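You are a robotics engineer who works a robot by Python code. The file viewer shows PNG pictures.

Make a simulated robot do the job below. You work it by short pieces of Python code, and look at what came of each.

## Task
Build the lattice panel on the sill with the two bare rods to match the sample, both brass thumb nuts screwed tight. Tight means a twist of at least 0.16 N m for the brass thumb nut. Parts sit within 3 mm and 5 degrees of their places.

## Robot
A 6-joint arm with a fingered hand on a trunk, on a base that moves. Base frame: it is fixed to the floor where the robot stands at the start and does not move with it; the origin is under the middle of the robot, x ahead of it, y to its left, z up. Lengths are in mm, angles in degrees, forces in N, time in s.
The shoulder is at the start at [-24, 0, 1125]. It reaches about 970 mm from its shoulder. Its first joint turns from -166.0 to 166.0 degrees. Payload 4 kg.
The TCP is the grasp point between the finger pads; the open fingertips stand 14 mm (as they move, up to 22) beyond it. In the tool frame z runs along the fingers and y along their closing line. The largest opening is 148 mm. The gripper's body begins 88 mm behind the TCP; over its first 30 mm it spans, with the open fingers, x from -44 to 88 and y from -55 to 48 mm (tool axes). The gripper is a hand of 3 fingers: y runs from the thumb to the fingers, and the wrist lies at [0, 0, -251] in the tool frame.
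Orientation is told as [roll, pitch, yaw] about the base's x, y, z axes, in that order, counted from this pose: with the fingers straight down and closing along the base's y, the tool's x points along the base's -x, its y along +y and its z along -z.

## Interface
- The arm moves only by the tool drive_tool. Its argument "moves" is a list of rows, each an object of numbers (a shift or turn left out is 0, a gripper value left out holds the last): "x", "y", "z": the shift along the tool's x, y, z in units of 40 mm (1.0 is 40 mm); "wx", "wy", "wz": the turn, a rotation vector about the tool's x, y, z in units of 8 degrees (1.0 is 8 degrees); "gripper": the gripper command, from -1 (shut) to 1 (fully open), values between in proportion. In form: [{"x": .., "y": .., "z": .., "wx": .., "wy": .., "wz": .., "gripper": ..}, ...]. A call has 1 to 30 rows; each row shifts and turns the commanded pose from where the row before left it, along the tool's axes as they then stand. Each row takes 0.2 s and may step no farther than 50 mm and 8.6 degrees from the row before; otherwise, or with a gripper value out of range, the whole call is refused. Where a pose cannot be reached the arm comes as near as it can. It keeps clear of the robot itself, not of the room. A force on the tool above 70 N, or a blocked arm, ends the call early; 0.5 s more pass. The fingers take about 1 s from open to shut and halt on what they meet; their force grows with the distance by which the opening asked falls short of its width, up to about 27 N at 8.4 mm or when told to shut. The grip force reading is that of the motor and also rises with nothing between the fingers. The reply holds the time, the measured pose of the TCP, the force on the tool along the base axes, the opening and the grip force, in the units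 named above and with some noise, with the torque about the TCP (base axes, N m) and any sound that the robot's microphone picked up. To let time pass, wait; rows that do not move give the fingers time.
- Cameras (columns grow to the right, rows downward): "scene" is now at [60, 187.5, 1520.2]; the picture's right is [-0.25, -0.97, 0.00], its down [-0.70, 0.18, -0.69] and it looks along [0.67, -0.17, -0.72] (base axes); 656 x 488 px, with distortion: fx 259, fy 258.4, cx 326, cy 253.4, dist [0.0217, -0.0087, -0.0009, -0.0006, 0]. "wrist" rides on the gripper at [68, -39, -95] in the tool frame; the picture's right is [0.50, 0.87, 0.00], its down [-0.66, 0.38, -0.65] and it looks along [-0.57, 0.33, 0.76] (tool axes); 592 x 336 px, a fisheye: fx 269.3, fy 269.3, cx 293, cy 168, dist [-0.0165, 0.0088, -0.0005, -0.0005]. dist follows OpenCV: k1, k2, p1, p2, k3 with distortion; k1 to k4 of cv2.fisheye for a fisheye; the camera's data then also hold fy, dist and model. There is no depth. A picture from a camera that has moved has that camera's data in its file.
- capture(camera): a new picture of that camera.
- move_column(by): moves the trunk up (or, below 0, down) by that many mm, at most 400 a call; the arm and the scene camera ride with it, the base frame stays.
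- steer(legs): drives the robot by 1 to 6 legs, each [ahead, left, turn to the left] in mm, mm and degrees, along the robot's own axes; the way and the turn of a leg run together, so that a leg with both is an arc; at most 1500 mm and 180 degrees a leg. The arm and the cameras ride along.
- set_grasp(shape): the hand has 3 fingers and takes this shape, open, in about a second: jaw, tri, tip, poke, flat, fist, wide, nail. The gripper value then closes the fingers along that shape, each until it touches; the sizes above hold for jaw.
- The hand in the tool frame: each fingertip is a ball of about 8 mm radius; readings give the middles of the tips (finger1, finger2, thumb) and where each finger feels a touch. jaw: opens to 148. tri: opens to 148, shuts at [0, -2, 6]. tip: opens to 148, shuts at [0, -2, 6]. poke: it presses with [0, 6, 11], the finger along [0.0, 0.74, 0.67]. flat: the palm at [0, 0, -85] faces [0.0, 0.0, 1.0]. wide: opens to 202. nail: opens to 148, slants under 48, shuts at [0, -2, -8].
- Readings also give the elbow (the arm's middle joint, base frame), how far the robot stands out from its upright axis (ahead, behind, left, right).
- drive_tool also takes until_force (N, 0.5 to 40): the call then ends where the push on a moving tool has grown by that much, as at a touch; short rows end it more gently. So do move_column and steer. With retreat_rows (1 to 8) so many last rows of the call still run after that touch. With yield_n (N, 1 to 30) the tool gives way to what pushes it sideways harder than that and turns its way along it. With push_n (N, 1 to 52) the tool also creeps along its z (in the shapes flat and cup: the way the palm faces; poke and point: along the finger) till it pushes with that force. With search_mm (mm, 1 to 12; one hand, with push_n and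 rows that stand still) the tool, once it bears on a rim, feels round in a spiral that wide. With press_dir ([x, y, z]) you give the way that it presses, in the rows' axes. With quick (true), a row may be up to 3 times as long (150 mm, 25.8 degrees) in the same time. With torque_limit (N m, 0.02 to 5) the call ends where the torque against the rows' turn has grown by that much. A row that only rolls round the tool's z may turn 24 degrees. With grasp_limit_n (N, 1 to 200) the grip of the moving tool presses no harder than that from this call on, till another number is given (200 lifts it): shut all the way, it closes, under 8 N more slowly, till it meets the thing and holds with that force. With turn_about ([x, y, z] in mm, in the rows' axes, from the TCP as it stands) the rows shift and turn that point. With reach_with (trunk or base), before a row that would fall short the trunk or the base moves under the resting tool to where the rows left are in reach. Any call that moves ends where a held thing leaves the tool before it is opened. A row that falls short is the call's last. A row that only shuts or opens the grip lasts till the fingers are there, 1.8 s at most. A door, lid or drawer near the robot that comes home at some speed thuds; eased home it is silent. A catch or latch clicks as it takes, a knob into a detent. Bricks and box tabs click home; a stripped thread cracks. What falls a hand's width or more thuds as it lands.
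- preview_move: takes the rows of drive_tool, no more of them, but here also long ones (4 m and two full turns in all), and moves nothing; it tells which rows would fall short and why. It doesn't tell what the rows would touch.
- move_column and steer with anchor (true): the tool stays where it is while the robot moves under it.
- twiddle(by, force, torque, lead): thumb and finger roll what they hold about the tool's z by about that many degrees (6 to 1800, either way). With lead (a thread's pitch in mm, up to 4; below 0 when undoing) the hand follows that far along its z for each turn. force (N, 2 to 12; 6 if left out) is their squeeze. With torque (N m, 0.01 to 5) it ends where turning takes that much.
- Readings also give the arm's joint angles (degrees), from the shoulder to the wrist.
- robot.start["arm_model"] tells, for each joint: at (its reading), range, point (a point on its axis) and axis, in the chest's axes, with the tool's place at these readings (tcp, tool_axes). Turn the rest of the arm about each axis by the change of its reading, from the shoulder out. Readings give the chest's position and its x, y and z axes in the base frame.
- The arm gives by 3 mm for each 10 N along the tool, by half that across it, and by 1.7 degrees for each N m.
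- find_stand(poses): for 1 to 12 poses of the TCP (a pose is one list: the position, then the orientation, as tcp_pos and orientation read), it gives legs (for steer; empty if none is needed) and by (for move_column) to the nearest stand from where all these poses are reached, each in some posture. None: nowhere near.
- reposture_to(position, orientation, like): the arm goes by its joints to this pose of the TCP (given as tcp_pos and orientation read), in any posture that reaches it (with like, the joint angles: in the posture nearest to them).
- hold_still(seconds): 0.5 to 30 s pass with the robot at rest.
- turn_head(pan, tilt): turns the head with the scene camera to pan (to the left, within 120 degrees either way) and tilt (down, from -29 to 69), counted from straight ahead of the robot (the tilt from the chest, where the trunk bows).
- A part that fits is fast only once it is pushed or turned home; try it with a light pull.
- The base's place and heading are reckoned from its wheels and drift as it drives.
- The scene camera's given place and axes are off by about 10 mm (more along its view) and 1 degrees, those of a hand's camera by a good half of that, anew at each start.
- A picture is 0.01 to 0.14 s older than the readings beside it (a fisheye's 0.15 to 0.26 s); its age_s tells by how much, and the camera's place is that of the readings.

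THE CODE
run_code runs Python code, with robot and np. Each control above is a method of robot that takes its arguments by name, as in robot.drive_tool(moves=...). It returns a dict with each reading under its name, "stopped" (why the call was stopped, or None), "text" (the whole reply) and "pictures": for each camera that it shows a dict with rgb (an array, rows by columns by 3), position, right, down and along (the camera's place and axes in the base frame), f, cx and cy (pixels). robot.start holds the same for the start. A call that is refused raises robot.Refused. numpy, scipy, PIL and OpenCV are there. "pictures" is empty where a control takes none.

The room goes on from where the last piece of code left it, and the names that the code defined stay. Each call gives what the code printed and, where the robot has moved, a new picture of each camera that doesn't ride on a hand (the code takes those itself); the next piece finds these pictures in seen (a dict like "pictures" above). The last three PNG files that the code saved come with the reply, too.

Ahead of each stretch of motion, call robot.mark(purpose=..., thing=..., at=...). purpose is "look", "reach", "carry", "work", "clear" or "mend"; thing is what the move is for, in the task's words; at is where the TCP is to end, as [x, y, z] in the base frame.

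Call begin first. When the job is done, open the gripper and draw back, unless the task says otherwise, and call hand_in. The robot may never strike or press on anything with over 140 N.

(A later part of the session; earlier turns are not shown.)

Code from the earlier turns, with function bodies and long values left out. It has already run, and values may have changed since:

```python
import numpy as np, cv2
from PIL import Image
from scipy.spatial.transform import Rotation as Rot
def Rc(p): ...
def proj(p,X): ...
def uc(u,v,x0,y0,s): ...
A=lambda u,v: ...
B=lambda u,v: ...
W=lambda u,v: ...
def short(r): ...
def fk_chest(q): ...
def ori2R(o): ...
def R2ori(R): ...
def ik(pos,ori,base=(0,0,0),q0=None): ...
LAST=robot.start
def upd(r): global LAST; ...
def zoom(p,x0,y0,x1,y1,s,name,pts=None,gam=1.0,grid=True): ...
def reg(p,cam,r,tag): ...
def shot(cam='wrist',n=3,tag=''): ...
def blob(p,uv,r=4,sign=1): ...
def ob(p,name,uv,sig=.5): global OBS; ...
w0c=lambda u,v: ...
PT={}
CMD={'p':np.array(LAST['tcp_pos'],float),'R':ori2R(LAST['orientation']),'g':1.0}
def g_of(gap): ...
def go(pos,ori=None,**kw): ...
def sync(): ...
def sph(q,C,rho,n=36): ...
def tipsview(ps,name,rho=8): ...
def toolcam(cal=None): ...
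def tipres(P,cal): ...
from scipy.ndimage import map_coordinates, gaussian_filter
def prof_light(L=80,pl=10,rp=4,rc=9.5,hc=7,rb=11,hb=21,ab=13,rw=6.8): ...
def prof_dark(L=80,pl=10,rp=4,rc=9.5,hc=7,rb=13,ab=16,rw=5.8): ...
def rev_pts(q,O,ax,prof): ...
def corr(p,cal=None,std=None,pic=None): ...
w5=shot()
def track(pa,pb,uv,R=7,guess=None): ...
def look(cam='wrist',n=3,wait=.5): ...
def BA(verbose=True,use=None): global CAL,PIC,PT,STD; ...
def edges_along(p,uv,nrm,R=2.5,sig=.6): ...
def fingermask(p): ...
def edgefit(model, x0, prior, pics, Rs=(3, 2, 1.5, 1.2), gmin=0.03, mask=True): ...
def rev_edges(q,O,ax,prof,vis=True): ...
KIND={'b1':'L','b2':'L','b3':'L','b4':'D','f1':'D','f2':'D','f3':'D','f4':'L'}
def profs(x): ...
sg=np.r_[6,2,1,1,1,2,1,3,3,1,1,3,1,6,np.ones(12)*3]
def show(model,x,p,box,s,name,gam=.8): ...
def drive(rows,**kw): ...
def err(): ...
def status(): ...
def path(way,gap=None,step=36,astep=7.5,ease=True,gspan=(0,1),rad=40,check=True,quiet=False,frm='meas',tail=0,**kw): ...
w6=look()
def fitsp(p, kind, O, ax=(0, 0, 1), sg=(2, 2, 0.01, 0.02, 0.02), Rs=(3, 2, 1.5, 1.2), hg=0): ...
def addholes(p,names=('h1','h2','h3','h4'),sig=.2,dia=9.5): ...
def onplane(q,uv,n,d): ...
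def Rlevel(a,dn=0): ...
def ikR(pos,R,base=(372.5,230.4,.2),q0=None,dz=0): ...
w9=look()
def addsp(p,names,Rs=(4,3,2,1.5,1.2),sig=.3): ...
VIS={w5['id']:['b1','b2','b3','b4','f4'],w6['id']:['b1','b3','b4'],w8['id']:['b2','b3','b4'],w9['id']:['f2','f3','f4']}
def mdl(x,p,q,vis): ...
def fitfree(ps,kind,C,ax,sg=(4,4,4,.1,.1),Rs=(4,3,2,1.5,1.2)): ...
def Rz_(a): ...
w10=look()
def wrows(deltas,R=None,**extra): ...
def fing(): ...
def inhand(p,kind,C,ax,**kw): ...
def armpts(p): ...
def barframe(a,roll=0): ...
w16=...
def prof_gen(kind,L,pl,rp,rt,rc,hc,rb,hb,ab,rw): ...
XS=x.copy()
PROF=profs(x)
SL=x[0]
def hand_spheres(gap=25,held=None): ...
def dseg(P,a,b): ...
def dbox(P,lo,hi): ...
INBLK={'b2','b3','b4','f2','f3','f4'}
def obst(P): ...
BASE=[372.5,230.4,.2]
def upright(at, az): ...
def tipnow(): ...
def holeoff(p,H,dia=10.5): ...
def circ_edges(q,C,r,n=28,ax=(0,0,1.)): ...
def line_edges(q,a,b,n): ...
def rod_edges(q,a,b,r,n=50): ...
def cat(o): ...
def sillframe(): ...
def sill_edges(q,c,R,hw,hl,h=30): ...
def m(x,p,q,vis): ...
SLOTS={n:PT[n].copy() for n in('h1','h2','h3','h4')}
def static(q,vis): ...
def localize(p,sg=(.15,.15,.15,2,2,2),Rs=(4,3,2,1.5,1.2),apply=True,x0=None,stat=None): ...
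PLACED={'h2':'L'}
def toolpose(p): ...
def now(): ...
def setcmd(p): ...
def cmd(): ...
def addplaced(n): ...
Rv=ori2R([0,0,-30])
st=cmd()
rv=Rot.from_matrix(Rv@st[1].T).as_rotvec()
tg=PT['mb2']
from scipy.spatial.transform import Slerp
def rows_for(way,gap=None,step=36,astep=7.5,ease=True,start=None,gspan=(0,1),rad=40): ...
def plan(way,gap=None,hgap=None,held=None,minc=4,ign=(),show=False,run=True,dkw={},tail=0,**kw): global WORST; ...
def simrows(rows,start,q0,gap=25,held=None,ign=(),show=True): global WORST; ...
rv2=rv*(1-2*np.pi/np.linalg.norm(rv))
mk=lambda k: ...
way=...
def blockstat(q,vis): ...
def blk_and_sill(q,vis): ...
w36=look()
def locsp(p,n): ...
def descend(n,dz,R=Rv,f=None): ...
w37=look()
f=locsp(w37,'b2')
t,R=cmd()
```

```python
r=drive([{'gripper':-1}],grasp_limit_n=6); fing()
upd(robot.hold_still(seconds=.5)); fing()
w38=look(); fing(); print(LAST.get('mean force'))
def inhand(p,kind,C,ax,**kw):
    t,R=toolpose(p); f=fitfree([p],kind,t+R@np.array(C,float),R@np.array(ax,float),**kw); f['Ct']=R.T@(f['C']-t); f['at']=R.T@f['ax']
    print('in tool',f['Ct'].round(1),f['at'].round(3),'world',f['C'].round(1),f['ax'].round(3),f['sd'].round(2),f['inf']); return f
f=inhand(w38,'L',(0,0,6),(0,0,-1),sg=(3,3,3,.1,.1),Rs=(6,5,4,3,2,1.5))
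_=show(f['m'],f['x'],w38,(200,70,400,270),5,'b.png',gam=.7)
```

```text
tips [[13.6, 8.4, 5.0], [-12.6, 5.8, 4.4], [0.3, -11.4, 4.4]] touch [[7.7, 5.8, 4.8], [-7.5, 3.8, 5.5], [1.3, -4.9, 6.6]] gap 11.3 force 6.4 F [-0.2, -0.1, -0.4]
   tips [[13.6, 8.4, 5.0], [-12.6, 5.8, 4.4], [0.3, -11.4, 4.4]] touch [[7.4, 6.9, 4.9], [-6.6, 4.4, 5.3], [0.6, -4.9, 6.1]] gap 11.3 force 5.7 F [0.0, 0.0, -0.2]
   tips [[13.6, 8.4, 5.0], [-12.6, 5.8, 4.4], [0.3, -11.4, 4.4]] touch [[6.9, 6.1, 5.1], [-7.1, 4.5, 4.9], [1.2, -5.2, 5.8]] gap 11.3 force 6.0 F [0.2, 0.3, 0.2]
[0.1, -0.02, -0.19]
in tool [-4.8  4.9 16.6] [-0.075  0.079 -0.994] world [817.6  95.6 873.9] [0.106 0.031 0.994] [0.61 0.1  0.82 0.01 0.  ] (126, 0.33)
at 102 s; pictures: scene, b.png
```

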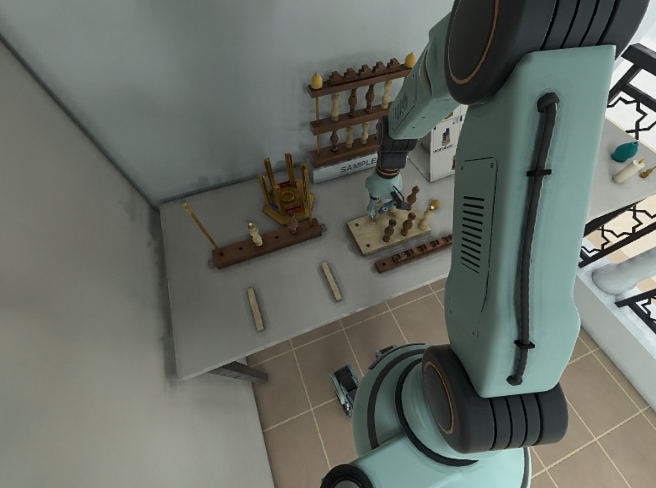

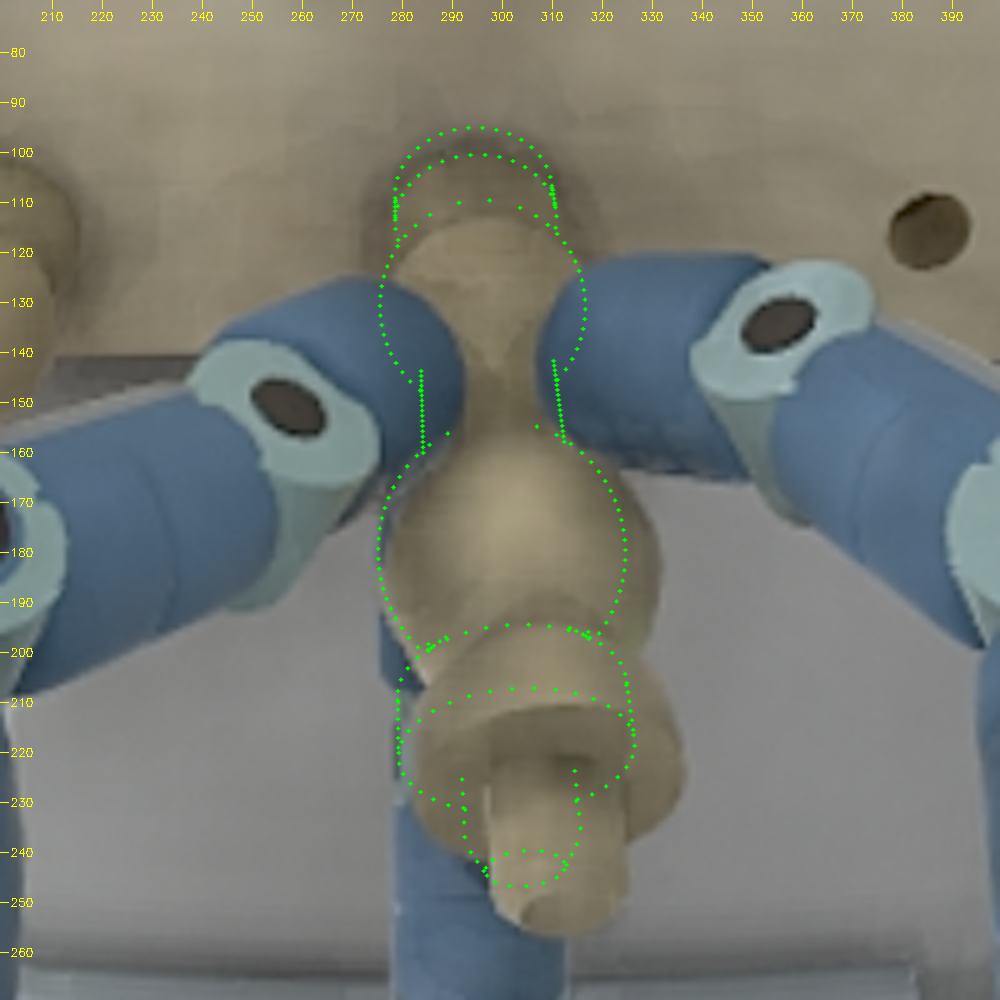

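```python
def circum(T):
    T=np.array(T)[:,:2]; A_=2*(T[1:]-T[0]); return np.linalg.solve(A_,(T[1:]**2).sum(1)-(T[0]**2).sum())
def fit_multi(p,kind,starts,sg=(1.5,1.5,1,.05,.05)):
    t,R=toolpose(p); best=None
    for C,ax in starts:
        f=fitfree([p],kind,t+R@np.array(C,float),R@np.array(ax,float),sg=sg,Rs=(4,3,2,1.5,1.2))
        q=corr(p); P,N,ok=f['m'](f['x'],p,q,True); uv=proj(q,P); n=proj(q,P+N*.3)-uv; n/=np.linalg.norm(n,axis=1)[:,None]+1e-9
        ok&=(uv[:,1]>2)&(uv[:,1]<333); ok&=~fingermask(p)[np.clip(uv[:,1],0,335).astype(int),np.clip(uv[:,0],0,591).astype(int)]
        off,g=edges_along(p,uv[ok],n[ok],1.2); f['score']=float(((np.abs(off)<.7)*np.clip(g/.1,0,1)).sum())
        if best is None or f['score']>best['score']: best=f
    f=best; f['Ct']=R.T@(f['C']-t); f['at']=R.T@f['ax']
    print('in tool',f['Ct'].round(1),f['at'].round(3),'world',f['C'].round(1),f['ax'].round(3),f['inf'],round(f['score'])); return f
def after_grip(p,n,dz):
    t,R=toolpose(p); B=R.T@(PT['m'+n]-[0,0,SL/2]-t); c=circum(LAST['fingertips']); st_=[]
    for d in([0,0],[1,0],[-1,0],[0,1],[0,-1]):
        G=np.r_[c+d,B[2]-SL/2-dz]; ax=(G-B)/np.linalg.norm(G-B); st_.append((B+ax*SL/2,ax))
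    return fit_multi(p,KIND[n],st_)
INBLK.discard('b2'); localize(w38,stat=blk_and_sill); setcmd(w38)
f=after_grip(w38,'b2',0); print('shoulder',(f['C']-f['ax']*SL/2-PT['mb2']+[0,0,SL/2]).round(1))
_=show(f['m'],f['x'],w38,(200,70,400,270),4,'a.png',gam=.7)
robot.mark(purpose='carry',thing='light spindle to the third hole',at=[856,396,899])
ax=f['ax']; r=drive(wrows([ax*1.5,ax*3,ax*5,ax*6,ax*3.5]))
w39=look(); fing(); localize(w39,stat=blk_and_sill); setcmd(w39)
f=fit_multi(w39,'L',[(f['Ct'],f['at']),(f['Ct'],(0,0,-1))])
_=show(f['m'],f['x'],w39,(200,70,400,270),4,'b.png',gam=.7)
```

```text
loc 45 [-0.04  0.02  0.04 -0.16 -0.79 -0.54] [0.02 0.04 0.02 0.07 0.09 0.1 ] (1027, 0.22)
cmd shift [ 0.09 -0.13 -0.05] [-0.   -0.06  0.02]
in tool [0.8 2.9 5.3] [ 0.026  0.045 -0.999] world [811.5  95.9 884.6] [0.002 0.053 0.999] (147, 0.19) 116
shoulder [0.3 0.6 1.4]
   tips [[13.6, 8.4, 5.0], [-12.6, 5.8, 4.4], [0.3, -11.4, 4.4]] touch [[6.8, 6.0, 4.8], [-7.8, 4.7, 4.4], [0.6, -5.1, 6.0]] gap 11.3 force 6.1 F [0.0, 1.0, -1.2]
loc 46 [-0.04 -0.02 -0.12 -0.3  -0.35  0.26] [0.03 0.05 0.02 0.1  0.11 0.11] (1185, 0.24)
cmd shift [ 0.26 -0.25  0.67] [-0.02  0.04 -0.02]
in tool [1.2 2.6 4.8] [ 0.029  0.041 -0.999] world [811.3  96.6 904.8] [-0.002  0.052  0.999] (145, 0.21) 120
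at 104 s; pictures: scene, a.png, b.png
```

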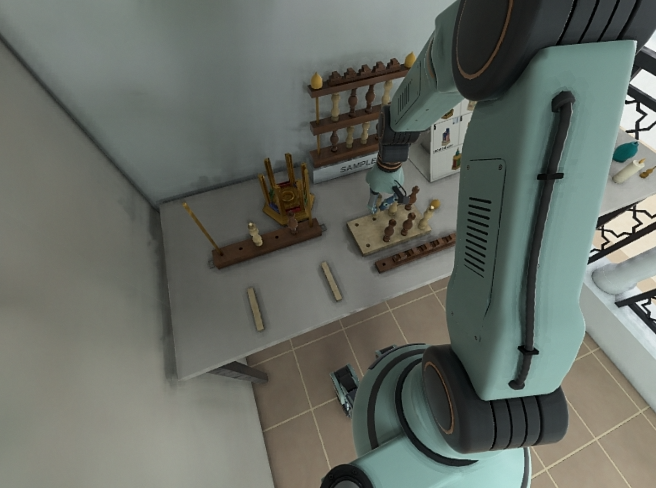

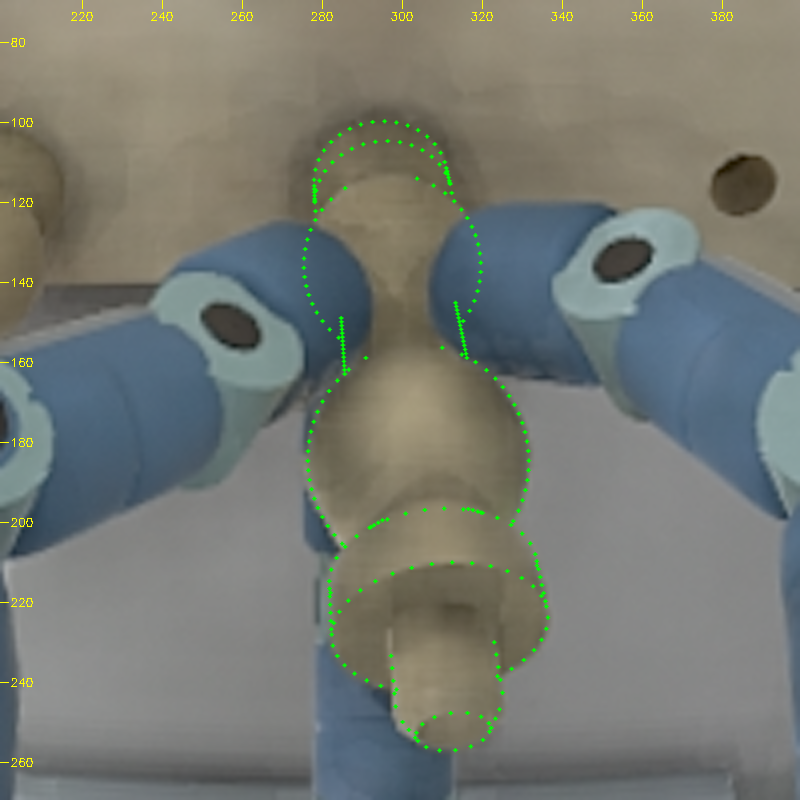

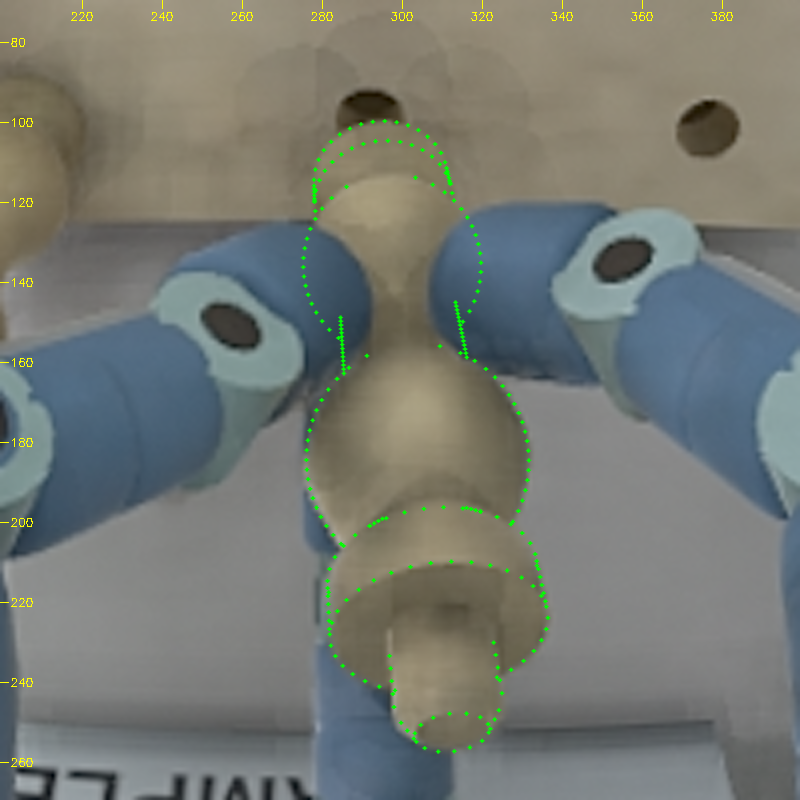

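```python
def align(at,R0,to=(0,0,1)):
    ax=R0@at; v=np.cross(ax,to); s=np.linalg.norm(v)
    return Rot.from_rotvec(v/max(s,1e-9)*np.arcsin(min(s,1))).as_matrix()@R0
def heldof(f): return [(f['Ct']+f['at']*s,r) for s,r in((-49,4.7),(-38,10.3),(-19,12),(0,12),(19,12),(38,10.3),(49,4.7))]
def hover(f,H,R0,h):
    R=align(f['at'],R0); return H+[0,0,h+11.2+SL/2]-R@f['Ct'],R
Ph,Rh=hover(f,SLOTS['h3'],Rv,4); print(Ph)
for yw in(-36,-30,-24):
    P_,R_=hover(f,SLOTS['h3'],ori2R([0,0,yw]),-11)
    for g in(12,34): 
        S=hand_spheres(g); D=obst(P_+S[:,:3]@R_.T); print(yw,g,{k:round(float((D[k]-S[:,3]).min()),1) for k in('s_h2','s_h4','rodR','lantern')})
t,R=cmd()
way=[((800,115,965),None),((765,285,985),Rh),((Ph[0]-25,Ph[1]-3,985),Rh),(Ph+[0,0,35],Rh),(Ph,Rh)]
plan(way,held=heldof(f),step=32,rad=45,ign=('sill',),run=False,show=True)
```

```text
[855.38863427 392.72043691 912.70244334]
-36 12 {'s_h2': 5.1, 's_h4': 5.5, 'rodR': 47.9, 'lantern': 24.9}
-36 34 {'s_h2': 2.5, 's_h4': 5.4, 'rodR': 47.9, 'lantern': 19.7}
-30 12 {'s_h2': 8.9, 's_h4': 1.2, 'rodR': 47.7, 'lantern': 27.5}
-30 34 {'s_h2': 6.6, 's_h4': 0.5, 'rodR': 46.4, 'lantern': 22.8}
-24 12 {'s_h2': 12.2, 's_h4': -3.3, 'rodR': 46.7, 'lantern': 27.2}
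-24 34 {'s_h2': 10.8, 's_h4': -4.5, 'rodR': 42.0, 'lantern': 26.6}
1 [809.  98. 921.] [ 17.  26. 109.   3.  39. -79.] 0.0 (21.3, 'b3', 'finger')
2 [803. 111. 949.] [ 15.  22. 110.   3.  41. -77.] 0.0 (46.1, 'b3', 'finger')
3 [796. 136. 965.] [ 13.  18. 112.   3.  43. -74.] 0.0 (51.0, 'f2', 'finger')
4 [789. 166. 971.] [  9.  16. 114.   3.  43. -71.] 0.0 (62.3, 'f2', 'finger')
5 [783. 197. 975.] [  6.  15. 116.   3.  42. -68.] 0.0 (65.5, 'rodR', 'palm')
6 [777. 227. 978.] [  2.  14. 117.   3.  42. -64.] 0.0 (48.4, 'rodR', 'palm')
7 [772. 258. 982.] [ -2.  13. 118.   3.  42. -60.] 0.0 (32.0, 'rodR', 'finger')
8 [774. 289. 984.] [ -6.  13. 117.   3.  43. -56.] 0.0 (17.3, 'rodR', 'finger')
9 [786. 318. 985.] [-10.  15. 114.   2.  44. -52.] 0.0 (19.6, 'rodR', 'finger')
10 [802. 345. 985.] [-13.  17. 109.   2.  45. -48.] 0.0 (22.3, 'rodR', 'palm')
11 [819. 371. 984.] [-15.  20. 105.   1.  47. -45.] 0.0 (28.4, 's_h4', 'held')
12 [839. 390. 971.] [-17.  25. 100.   1.  48. -44.] 0.0 (32.3, 's_h4', 'held')
13 [854. 393. 944.] [-17.  29.  97.   1.  46. -44.] 0.0 (14.9, 's_h4', 'finger')
14 [855. 393. 921.] [-17.  31.  98.   1.  43. -44.] 0.0 (6.0, 's_h4', 'finger')
15 [855. 393. 913.] [-16.  32.  98.   1.  42. -44.] 0.0 (4.1, 's_h4', 'finger')
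[(4.1, 's_h4', 'finger', 15), (11.7, 's_h2', 'finger', 15), (14.7, 'rodR', 'finger', 9), (15.9, 'block', 'held', 1)] end q [-16.  32.  98.   1.  42. -44.]
NOT RUN 15 4.1 every row is in reach
fingertips at the last pose, as now bent (base frame): [[849.0, 406.0, 910.0], [869.0, 392.0, 909.0], [850.0, 383.0, 909.0]]
at 104 s; pictures: scene
```

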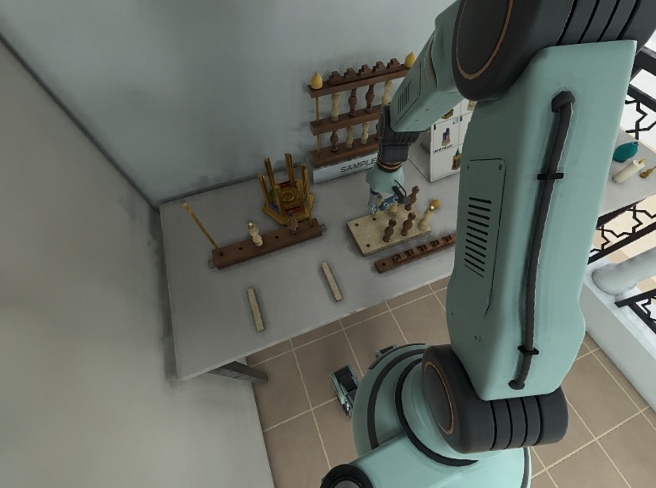

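```python
Ph,Rh=hover(f,SLOTS['h3'],ori2R([0,0,-35]),5)
way=[((797,115,962),None),((748,290,985),Rh),((Ph[0]-22,Ph[1],985),Rh),(Ph+[0,0,35],Rh),(Ph,Rh)]
plan(way,held=heldof(f),step=30,rad=45,ign=('sill',))
def check(kind,H,f,img='b.png',box=(200,70,400,270)):
    p=look(); fing(); localize(p); setcmd(p)
    f=fit_multi(p,kind,[(f['Ct'],f['at'])]); tp=f['C']-f['ax']*(SL/2+11.2); print('tip-hole',(tp-H).round(2))
    q=corr(p); P,N,ok=f['m'](f['x'],p,q,True); pts=np.vstack([proj(q,P[ok]),proj(q,circ_edges(q,H,5)[0])])
    if img: zoom(p,*box,4,img,pts=pts,gam=.65)
    return p,f,tp
w40,f,tp=check('L',SLOTS['h3'],f)
_=show(lambda x,p,q,v:static(q,v),None,w40,(0,0,592,336),2,'a.png',gam=.7)
```

```text
[(7.6, 's_h4', 'finger', 17), (9.4, 's_h2', 'finger', 17), (15.2, 'block', 'held', 1), (16.7, 'b3', 'finger', 1)] end q [-17.  32.  98.   1.  42. -39.]
ran 17 rows; stop None [-16.4, 31.7, 0.0, 97.9, 1.1, 42.4, -39.3]
   tips [[12.9, 8.0, 4.7], [-12.4, 5.8, 5.7], [0.2, -10.9, 5.5]] touch [[7.0, 6.0, 4.9], [-6.6, 4.1, 5.6], [1.2, -4.7, 6.1]] gap 11.6 force 3.9 F [-0.9, 0.6, -0.1]
loc 47 [0.2  0.1  0.06 0.01 0.29 0.65] [0.07 0.07 0.05 0.16 0.29 0.21] (525, 0.21)
cmd shift [ 0.59 -0.67  2.07] [0.29 0.16 0.05]
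in tool [1.5 1.9 3.9] [ 0.003  0.057 -0.998] world [855.5 394.7 912. ] [ 0.033 -0.007  0.999] (132, 0.33) 110
tip-hole [-1.84 -0.7   7.97]
at 109 s; pictures: scene, b.png, a.png
```

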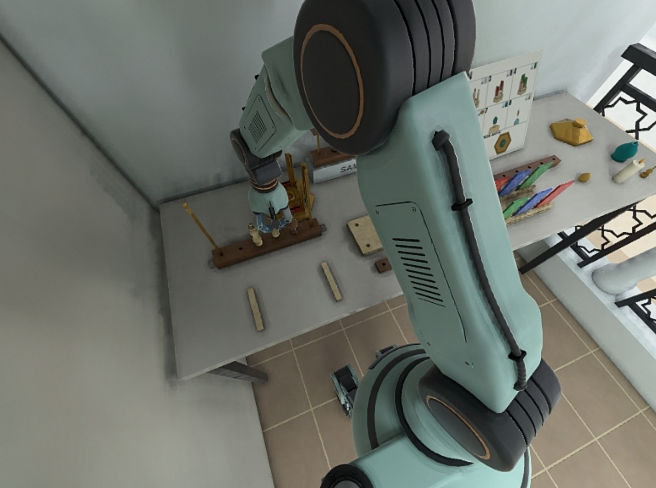

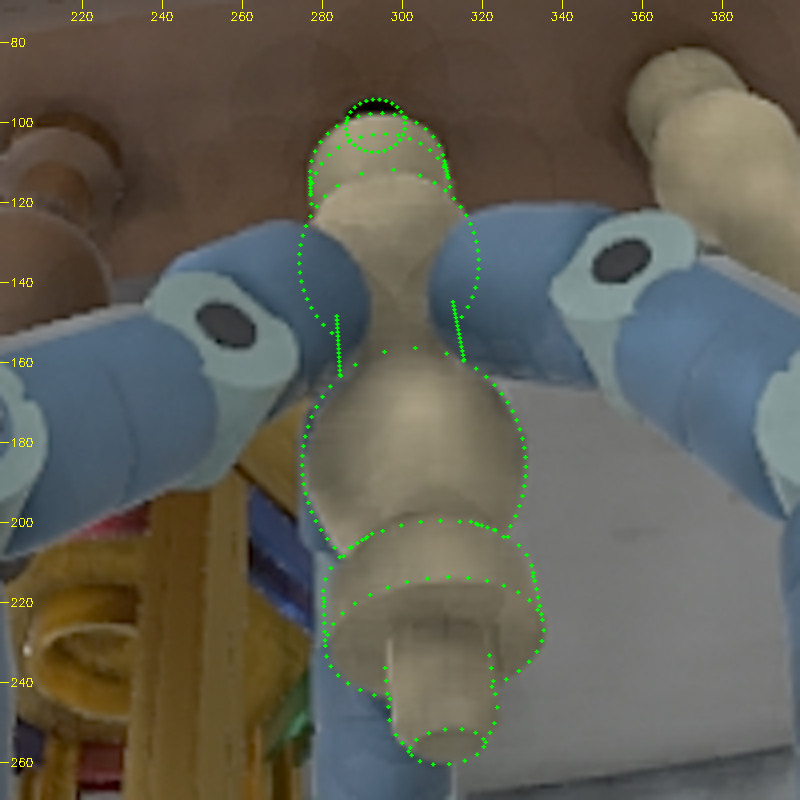

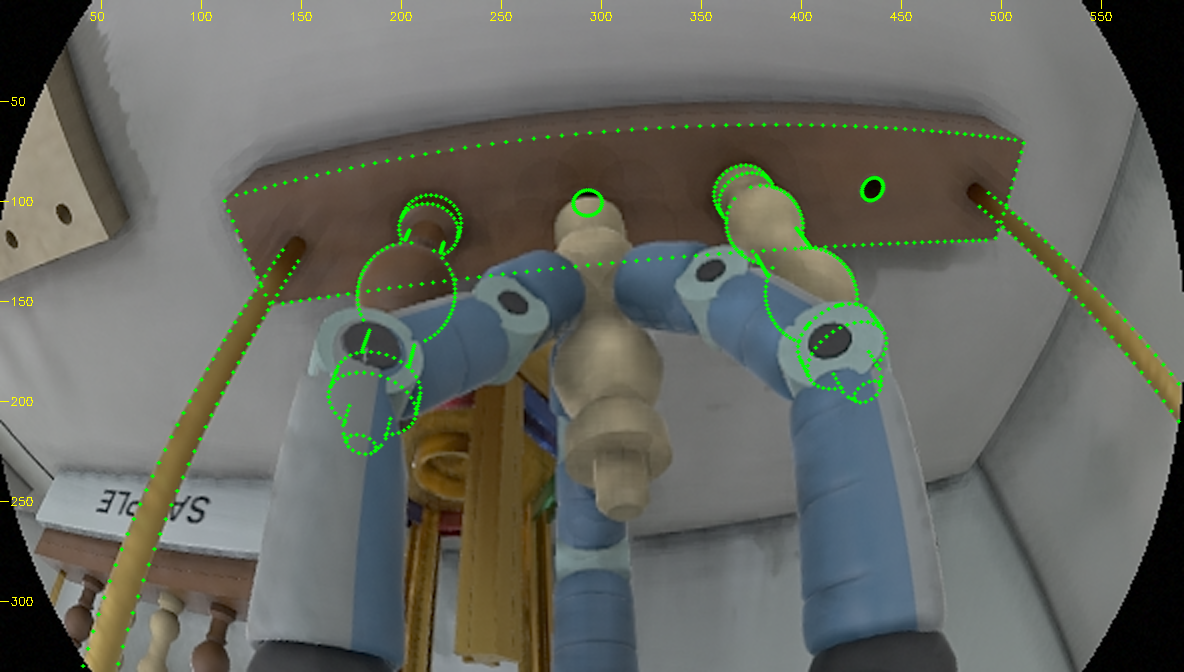

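```python
def edges_along(p,uv,nrm,R=2.5,sig=.6):
    if 'sm2' not in p: p['sm2']=np.stack([gaussian_filter(p['f32'][...,c],sig) for c in range(3)],-1)
    s=np.arange(-R-.5,R+.51,.25); tg=np.c_[-nrm[:,1],nrm[:,0]]; V=0
    for o in(-.8,0,.8):
        Q=uv[:,None]+nrm[:,None]*s[None,:,None]+tg[:,None]*o
        V=V+np.stack([map_coordinates(p['sm2'][...,c],[Q[...,1],Q[...,0]],order=1,mode='nearest') for c in range(3)],-1)/3
    V=V/(V.mean(1,keepdims=True)+12)
    D=V[:,4:]-V[:,:-4]; lum=D.mean(2); G=np.sqrt(lum**2+9*((D-lum[...,None])**2).mean(2)); ss=s[2:-2]
    k=(G*np.exp(-ss**2/(2*(1.3*R)**2))).argmax(1); ok=(k>0)&(k<len(ss)-1); ii=np.arange(len(k)); gm=G[ii,k]
    Wt=np.clip(G-.6*gm[:,None],0,None)*(np.abs(ss[None]-ss[k][:,None])<1.3); off=(Wt*ss).sum(1)/np.maximum(Wt.sum(1),1e-9)
    return off,gm*ok
VIS[w36['id']]=['b2','b3','b4','f4']; VIS[w37['id']]=['b2','b3','b4']
x0=XS.copy(); x0[13]=0
x,sd,inf,T=edgefit(mdl,x0,lambda x:(x-x0)/sg[:14],[w5,w6,w9,w10,w16,w36,w37],Rs=(1.7,1.5)); print(x.round(2),inf); XS=x.copy(); PROF=profs(x); SL=x[0]
for p in(w37,w38,w39,w40):
    g=fit_multi(p,'L',[(f['Ct'],f['at']),((0,0,6),(0,0,-1)),((1,2.6,5),(.03,.04,-1))],sg=(1.5,1.5,3,.05,.05))
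localize(w40); setcmd(w40)
g=fit_multi(w40,'L',[((.8,2.4,5.5),f['at'])],sg=(1.5,1.5,.05,.05,.05)); print('tip-hole',(g['C']-g['ax']*(SL/2+11.2)-SLOTS['h3']).round(2))
f=fit_multi(w40,'L',[(f['Ct'],f['at'])],sg=(1.5,1.5,3,.05,.05)); print('tip-hole',(f['C']-f['ax']*(SL/2+11.2)-SLOTS['h3']).round(2))
```

```text
[85.32 11.12  4.89  3.3  10.36  6.67 12.14 23.65 13.45  7.51 14.13 15.76  6.33 -0.03] (4646, 0.25)
in tool [-0.5  0.   6.7] [ 0.005 -0.002 -1.   ] world [811.2  92.9 883.3] [-0.002  0.002  1.   ] (221, 0.18) 176
in tool [0.7 3.  5.3] [ 0.029  0.043 -0.999] world [811.7  95.9 884.6] [-0.002  0.053  0.999] (153, 0.18) 119
in tool [1.  2.7 5. ] [ 0.03   0.041 -0.999] world [811.6  96.6 904.6] [-0.003  0.052  0.999] (142, 0.18) 125
in tool [0.9 2.4 4.5] [ 0.     0.059 -0.998] world [856.3 394.8 911.4] [ 0.037 -0.007  0.999] (135, 0.26) 116
loc 47 [ 0.17  0.07  0.04 -0.09  0.42  0.59] [0.07 0.07 0.05 0.16 0.29 0.21] (524, 0.24)
cmd shift [-0.05  0.04 -0.03] [-0.03 -0.03 -0.02]
in tool [0.3 2.9 5.5] [-0.007  0.067 -0.998] world [857.1 395.  910.4] [ 0.047 -0.005  0.999] (140, 0.24) 124
tip-hole [-1.06 -0.55  6.26]
in tool [0.9 2.4 4.5] [ 0.     0.059 -0.998] world [856.2 394.8 911.4] [ 0.036 -0.006  0.999] (135, 0.26) 116
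tip-hole [-1.34 -0.62  7.22]
at 109 s; pictures: none, as the robot has not moved
```

```python
def insert(f,H,depth=11.0,uf=2.5,fix=1.0):
    t,R=cmd(); P1,R1=hover(f,H,R,2.0)
    rows,_,_=rows_for([(P1,R1)],step=3,astep=1.2,ease=False); rows+=[{'x':0.}]
    d=2.0+depth; st_=[1.2,1.4,1.5,1.7,1.8,1.7,1.4,1.1,.8]; st_=np.array(st_)*d/sum(st_)
    rows+=wrows([[0,0,-s] for s in st_],R1)
    r=drive(rows,until_force=uf); print('stop',r['stopped'])
def seatcheck(kind,H,f,img='b.png',box=(200,70,400,270)):
    p=look(); fing(); print(LAST.get('mean force')); localize(p); setcmd(p)
    f=fit_multi(p,kind,[(f['Ct'],f['at'])]); print('shoulder-hole',(f['C']-f['ax']*SL/2-H).round(2))
    if img: show(f['m'],f['x'],p,box,4,img,gam=.65)
    return p,f
f['Ct']=(f['Ct']+g['Ct'])/2; f['at']=(f['at']+g['at'])/2
OPENH=['h1']; insert(f,SLOTS['h3'])
w41,f=seatcheck('L',SLOTS['h3'],f)
```

```text
stop None
   tips [[13.2, 6.3, 5.7], [-11.9, 6.7, 5.3], [0.2, -10.9, 5.5]] touch [[6.8, 6.4, 4.9], [-6.8, 4.1, 4.1], [1.0, -4.8, 6.5]] gap 11.7 force 4.2 F [0.5, 0.2, 1.3]
[0.05, 0.49, 1.5]
loc 48 [ 0.14  0.18  0.07 -0.56  0.4   0.1 ] [0.07 0.08 0.05 0.16 0.24 0.22] (459, 0.23)
cmd shift [-0.36 -0.45 -0.45] [-0.04  0.22  0.03]
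in tool [1.1 2.5 4.1] [ 0.006  0.049 -0.999] world [854.7 395.5 893.6] [-0.012 -0.006  1.   ] (147, 0.24) 130
shoulder-hole [-0.41 -0.07  0.61]
at 112 s; pictures: scene, b.png
```

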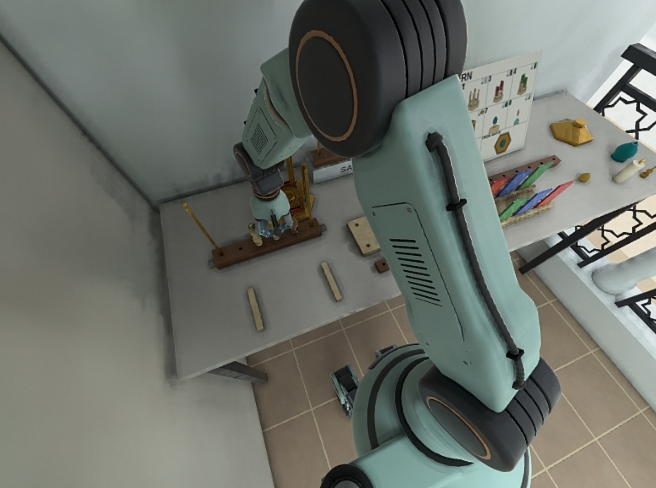

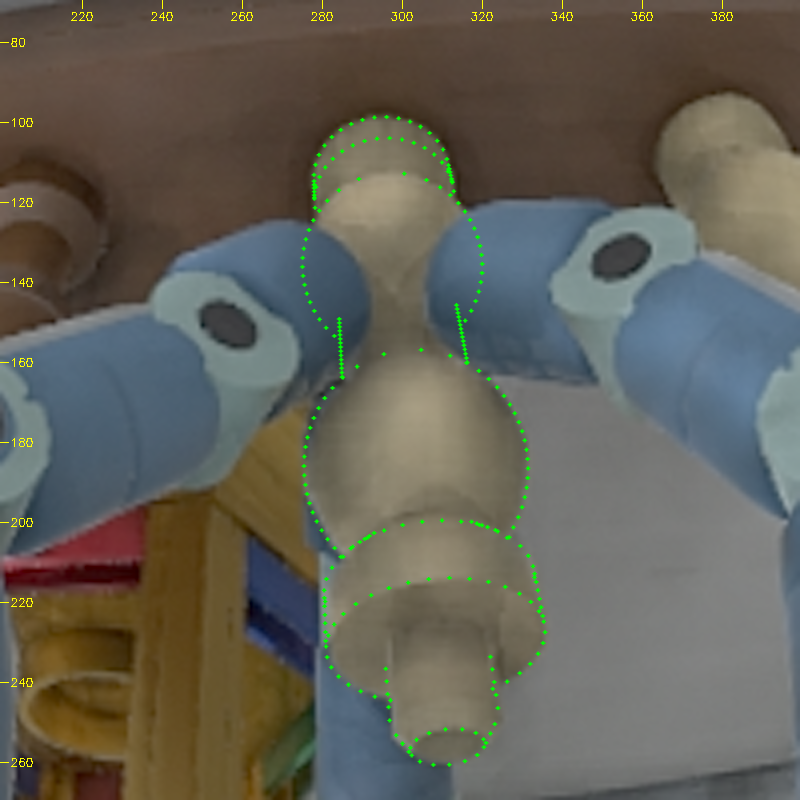

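```python
def release(gap=38):
    r=drive([{'gripper':g_of(gap)}]); fing()
robot.mark(purpose='clear',thing='light spindle in the third hole',at=[855,393,970])
release(38)
PLACED['h3']='L'
t,R=cmd(); r=drive(wrows([[0,0,4],[0,0,10],[0,0,18],[0,0,22]])); addplaced('h3')
Rt=Rot.from_euler('x',7,degrees=True).as_matrix()@Rv; print(Rt[:,2])
n='f2'; G=PT['m'+n]+[0,0,SL/2-17]; Pg=G-Rt@np.array([0,0,6.]); t,R=cmd()
robot.mark(purpose='reach',thing='dark spindle for the first hole',at=Pg.round().tolist())
way=[(t+[0,0,35],None),((790,370,990),Rv),((735,270,990),Rt),(Pg+[0,0,75],Rt),(Pg+[0,0,46],Rt)]
plan(way,gap=44,gspan=(.3,1),step=32,rad=35,minc=2)
w42=look(); fing(); localize(w42,stat=blk_and_sill); setcmd(w42); f=locsp(w42,n)
_=show(lambda x,p,q,v:blk_and_sill(q,v),None,w42,(0,0,592,336),2,'a.png',gam=.7)
```

```text
tips [[23.9, 14.0, 5.9], [-22.8, 12.9, 5.3], [0.0, -26.5, 6.4]] touch None gap 39.9 force 0.0 F [-0.6, 0.1, -0.1]
[ 0.          0.12186934 -0.99254615]
[(16.3, 's_h3', 'finger', 1), (18.9, 's_h4', 'finger', 1), (20.2, 'lantern', 'finger', 1), (20.7, 's_h2', 'finger', 1)] end q [ 25.  15. 120.  14.  42. -95.]
ran 15 rows; stop None [24.7, 14.8, 0.0, 120.5, 14.7, 41.2, -95.8]
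   tips [[25.2, 15.0, 5.7], [-26.9, 14.9, 6.0], [0.2, -29.9, 6.0]] touch None gap 43.8 force 0.1 F [0.1, 0.1, -0.2]
loc 49 [-0.05  0.04 -0.02 -0.82 -0.93 -1.2 ] [0.03 0.05 0.02 0.15 0.12 0.17] (1724, 0.19)
cmd shift [-0.35 -0.52 -1.26] [-0.22 -0.47 -0.13]
f2 off [ 0.05 -0.06  0.  ] (174, 0.21)
at 118 s; pictures: scene, a.png
```

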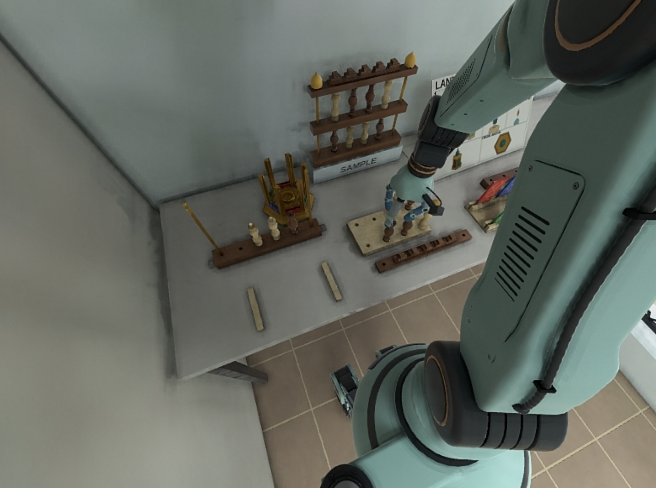

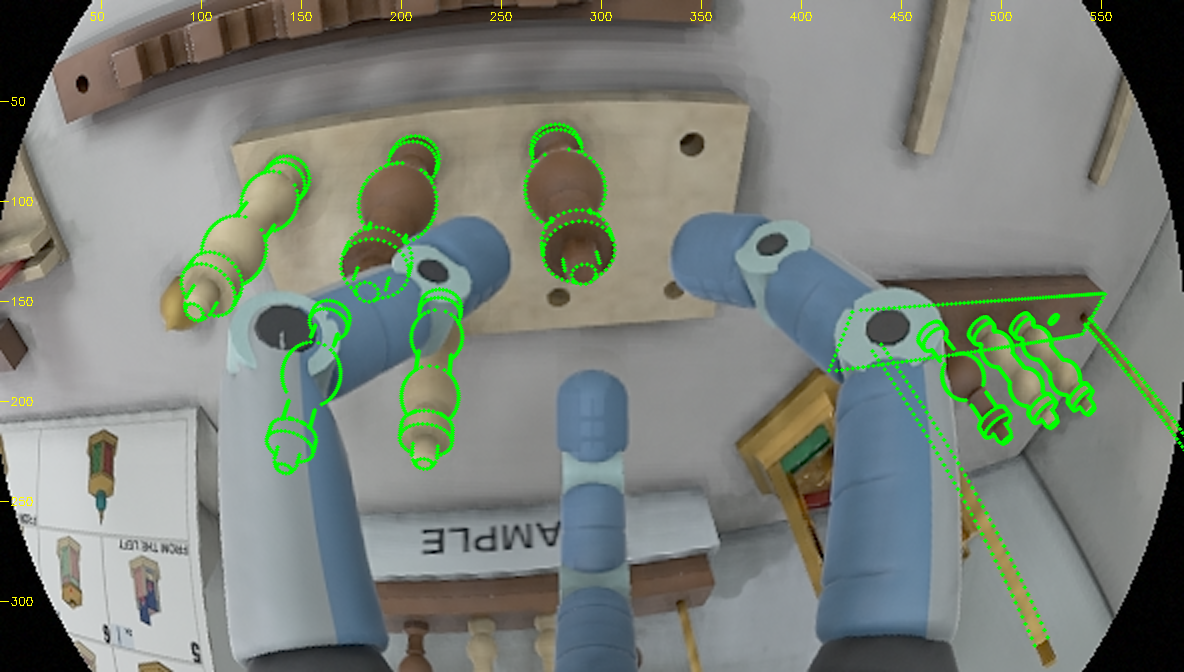

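```python
def pick(n,dz,R,f,img=True):
    descend(n,dz,R=R,f=f)
    p=look(); localize(p,stat=blk_and_sill); setcmd(p); f=locsp(p,n); t,Rr=cmd(); e=Rr.T@(f['C']+[0,0,dz]-t)-[0,0,6]; print('grip point off',e.round(2),LAST.get('touch'))
    if np.abs(e).max()>2.5 or LAST.get('touch'): print('NOT SHUT'); return None
    rows=[] if np.abs(e).max()<.9 else [dict(zip('xyz',(e/40).tolist())),{'x':0.}]
    drive(rows+[{'gripper':-1}],grasp_limit_n=6); fing()
    p=look(wait=.8); fing(); INBLK.discard(n); localize(p,stat=blk_and_sill); setcmd(p)
    f=after_grip(p,n,dz); print('shoulder',(f['C']-f['ax']*SL/2-PT['m'+n]+[0,0,SL/2]).round(1))
    if img: show(f['m'],f['x'],p,(200,60,400,260),4,'a.png',gam=.65)
    return f
f=pick('f2',SL/2-17.5,Rt,f)
```

```text
[(6.2, 'f3', 'finger', 4), (44.7, 'b3', 'finger', 4), (49.9, 'toprail', 'finger', 4), (54.1, 'f4', 'finger', 4)] end q [ 24.  21. 121.  17.  35. -98.]
ran 4 rows; stop None [24.1, 20.5, 0.0, 121.3, 16.7, 35.3, -97.7]
loc 50 [-0.03  0.04 -0.07  0.35 -1.92  0.09] [0.02 0.05 0.01 0.11 0.08 0.13] (1976, 0.21)
cmd shift [0.46 1.66 0.9 ] [-0.01  0.09 -0.15]
f2 off [ 0. -0. -0.] (196, 0.21)
grip point off [-0.43 -1.72  0.7 ] None
   tips [[11.1, 6.3, 5.4], [-11.0, 6.5, 6.1], [-0.1, -14.0, 5.1]] touch [[6.5, 2.4, 5.6], [-6.4, 2.9, 7.7], [1.8, -9.4, 6.0]] gap 11.5 force 5.3 F [-0.3, -0.2, -0.4]
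   tips [[11.1, 6.3, 5.4], [-10.9, 6.9, 6.3], [-0.2, -13.8, 5.0]] touch [[7.0, 2.0, 5.9], [-6.2, 4.0, 6.1], [1.4, -10.2, 7.8]] gap 12.2 force 5.7 F [0.4, -0.8, 0.3]
loc 51 [-0.08  0.02 -0.16 -0.32 -0.4  -1.31] [0.02 0.05 0.02 0.12 0.14 0.16] (1827, 0.21)
cmd shift [-0.09  0.26 -0.52] [-0.02  0.02 -0.01]
in tool [-1.2 -2.7 29.8] [ 0.061  0.088 -0.994] world [730.9  94.3 884.1] [-0.008 -0.015  1.   ] (133, 0.15) 118
shoulder [-0.1  0.9  0.7]
at 123 s; pictures: scene, a.png
```

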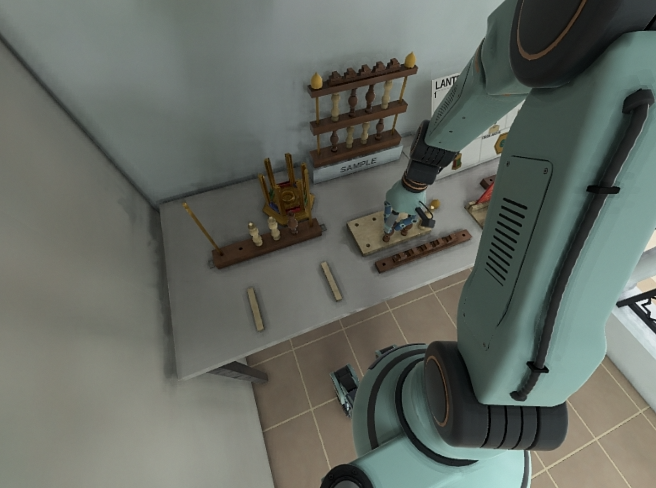

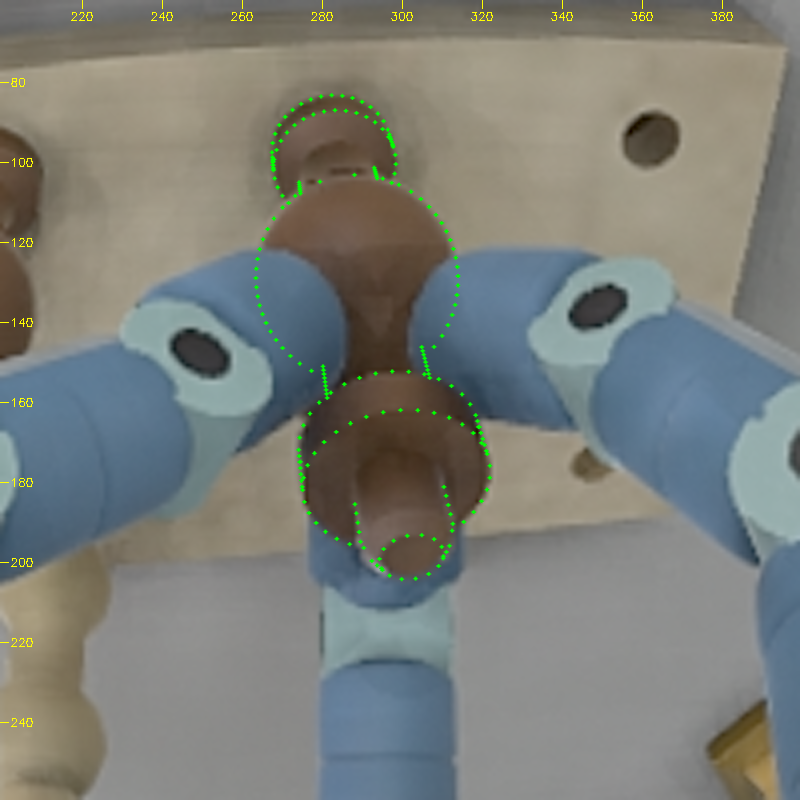

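```python
def liftout(f):
    ax=f['ax']; r=drive(wrows([ax*1.5,ax*3,ax*5,ax*7])); print(r['stopped']); fing()
robot.mark(purpose='carry',thing='dark spindle to the first hole',at=[857,503,925])
liftout(f)
Ph,Rh=hover(f,SLOTS['h1'],Rt,6); t,R=cmd()
for g in(12,38):
    P_,R_=hover(f,SLOTS['h1'],Rt,-11); S=hand_spheres(g); D=obst(P_+S[:,:3]@R_.T); print(g,{k:round(float((D[k]-S[:,3]).min()),1) for k in('s_h2','rodL','wall')})
way=[(t+[3,12,40],None),((750,300,985),Rh),((800,Ph[1]-8,985),Rh),(Ph+[-3,0,28],Rh),(Ph,Rh)]
if plan(way,held=heldof(f),step=32,rad=45,ign=('sill','block')):
    w43,f,tp=check('D',SLOTS['h1'],f,box=(200,60,400,260))
    _=show(lambda x,p,q,v:static(q,v),None,w43,(0,0,592,336),2,'a.png',gam=.7)
```

```text
None
   tips [[11.1, 6.3, 5.4], [-10.9, 6.9, 6.3], [-0.2, -13.8, 5.0]] touch [[6.2, 2.5, 5.3], [-6.1, 3.9, 6.3], [2.1, -9.3, 7.1]] gap 12.2 force 6.5 F [0.5, 0.8, -0.6]
12 {'s_h2': 7.0, 'rodL': 12.9, 'wall': 163.1}
38 {'s_h2': 4.6, 'rodL': 12.9, 'wall': 156.8}
[(12.9, 'rodL', 'palm', 17), (13.6, 's_h2', 'finger', 18), (21.2, 'f3', 'finger', 1), (31.8, 'table', 'held', 1)] end q [-26.  35.  88.   3.  48. -36.]
ran 18 rows; stop None [-26.2, 34.3, 0.0, 88.7, 3.7, 47.9, -36.6]
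   tips [[11.1, 6.3, 5.4], [-10.5, 6.4, 6.1], [0.0, -14.4, 6.3]] touch [[7.2, 1.3, 5.8], [-6.6, 3.6, 6.6], [1.0, -8.5, 7.3]] gap 12.1 force 6.0 F [0.8, -0.3, 0.0]
loc 52 [ 0.02 -0.01 -0.09  0.11  0.88  0.32] [0.05 0.05 0.04 0.15 0.2  0.16] (858, 0.24)
cmd shift [-3.93  0.93  0.69] [0.42 0.13 0.27]
in tool [-0.7 -2.6 29.2] [ 0.057  0.061 -0.997] world [852.7 505.2 911.6] [-0.007 -0.033  0.999] (126, 0.25) 114
tip-hole [-4.09  3.13  7.39]
at 129 s; pictures: scene, b.png, a.png
```

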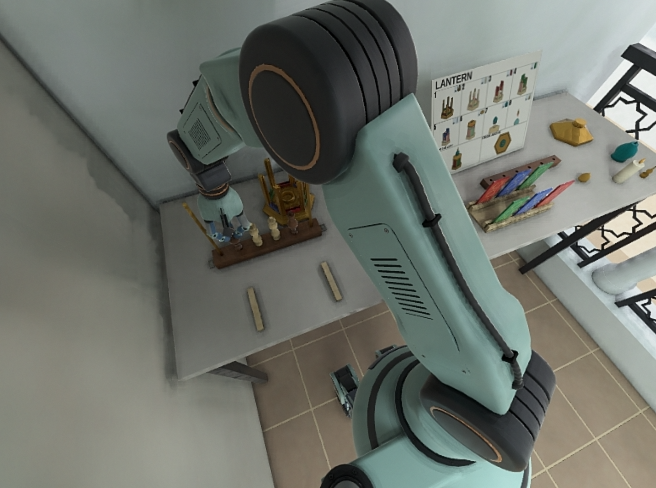

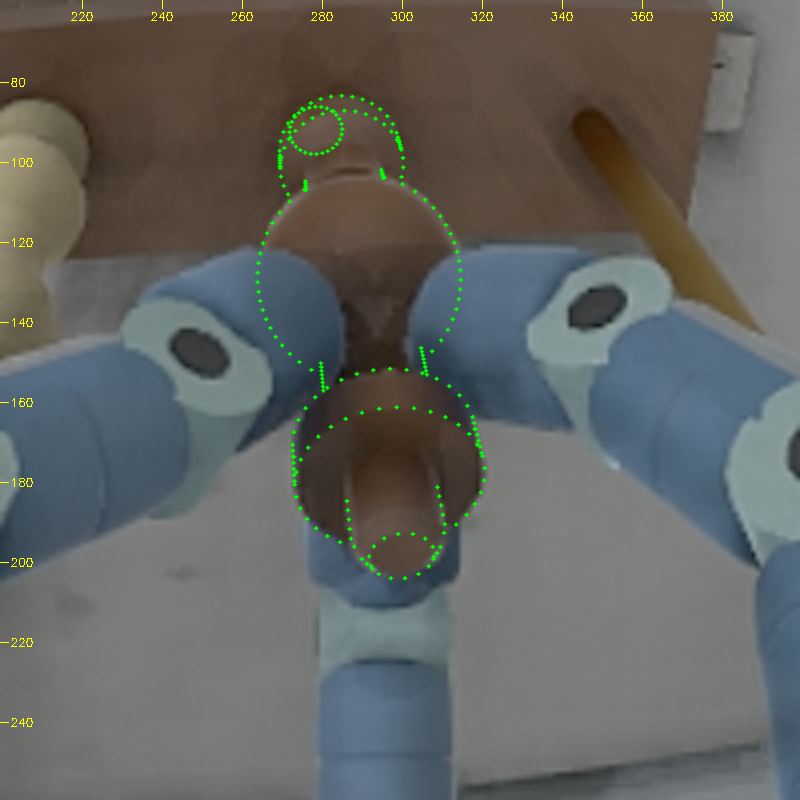

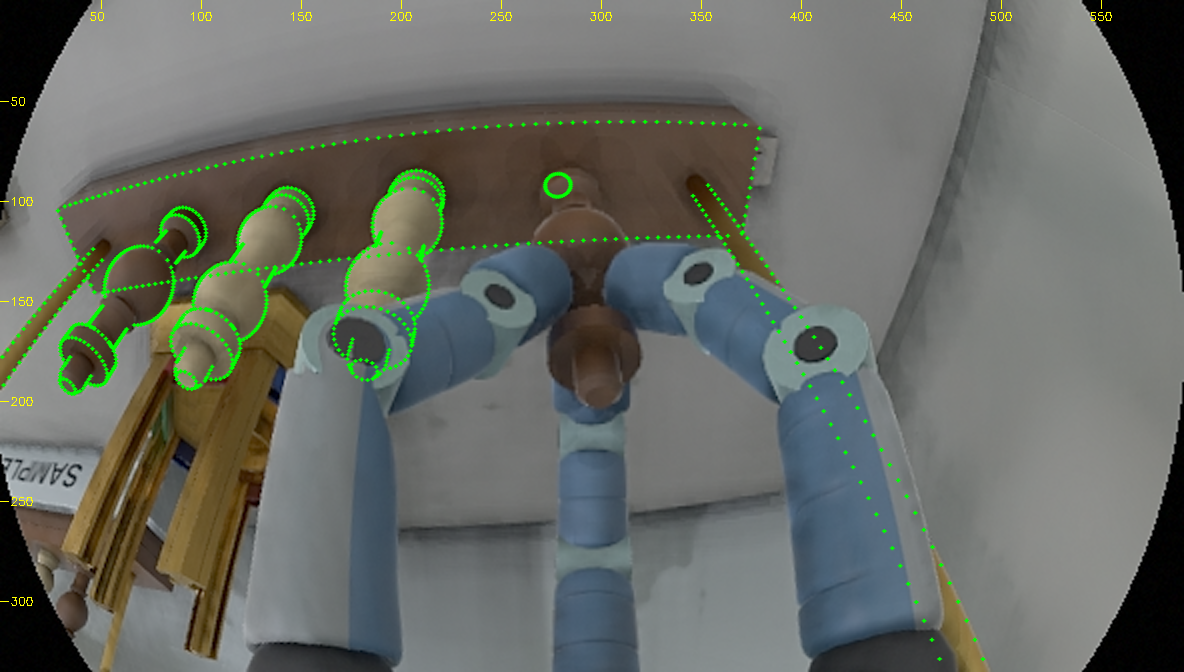

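```python
P1,R1=hover(f,SLOTS['h1'],cmd()[1],3.5); plan([(P1,R1)],step=4,astep=1.5,ign=('sill',),held=heldof(f),tail=1)
w44,f,tp=check('D',SLOTS['h1'],f,img=None)
def enh(p,box,s,name,pts=None):
    x0,y0,x1,y1=box; c=p['f32'][y0:y1,x0:x1]; lo,hi=np.percentile(c,1),np.percentile(c,99.5)
    pp=dict(f32=np.clip((p['f32']-lo)/(hi-lo),0,1)*255); return zoom(pp,*box,s,name,pts=pts,gam=.9)
q=corr(w44); P,N,ok=f['m'](f['x'],w44,q,True)
a_=enh(w44,(255,72,320,125),9,None); b_=enh(w44,(255,72,320,125),9,None,pts=np.vstack([proj(q,P[ok]),proj(q,circ_edges(q,SLOTS['h1'],5)[0])])); Image.fromarray(np.hstack([a_,b_])).save('a.png')
```

```text
[(9.9, 'rodL', 'palm', 4), (12.8, 's_h2', 'finger', 4), (33.0, 'table', 'held', 4), (57.7, 's_h3', 'finger', 4)] end q [-27.  36.  86.   2.  50. -35.]
ran 5 rows; stop None [-26.6, 35.8, 0.0, 86.2, 1.4, 50.1, -34.6]
   tips [[11.1, 6.3, 5.4], [-10.5, 6.4, 6.1], [0.0, -14.4, 6.3]] touch [[6.4, 2.3, 5.8], [-5.8, 2.7, 6.0], [0.9, -8.7, 7.3]] gap 12.1 force 5.6 F [-0.5, -0.2, -0.4]
loc 53 [ 0.04  0.04 -0.1   0.2  -0.29  0.33] [0.05 0.05 0.04 0.15 0.18 0.15] (884, 0.26)
cmd shift [ 0.58 -0.94  1.36] [-0.08  0.03 -0.02]
in tool [-0.2 -2.8 28.7] [ 0.056  0.056 -0.997] world [857.3 502.8 909.6] [-0.    -0.004  1.   ] (125, 0.38) 104
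tip-hole [ 0.15 -0.77  5.35]
at 130 s; pictures: scene, a.png
```

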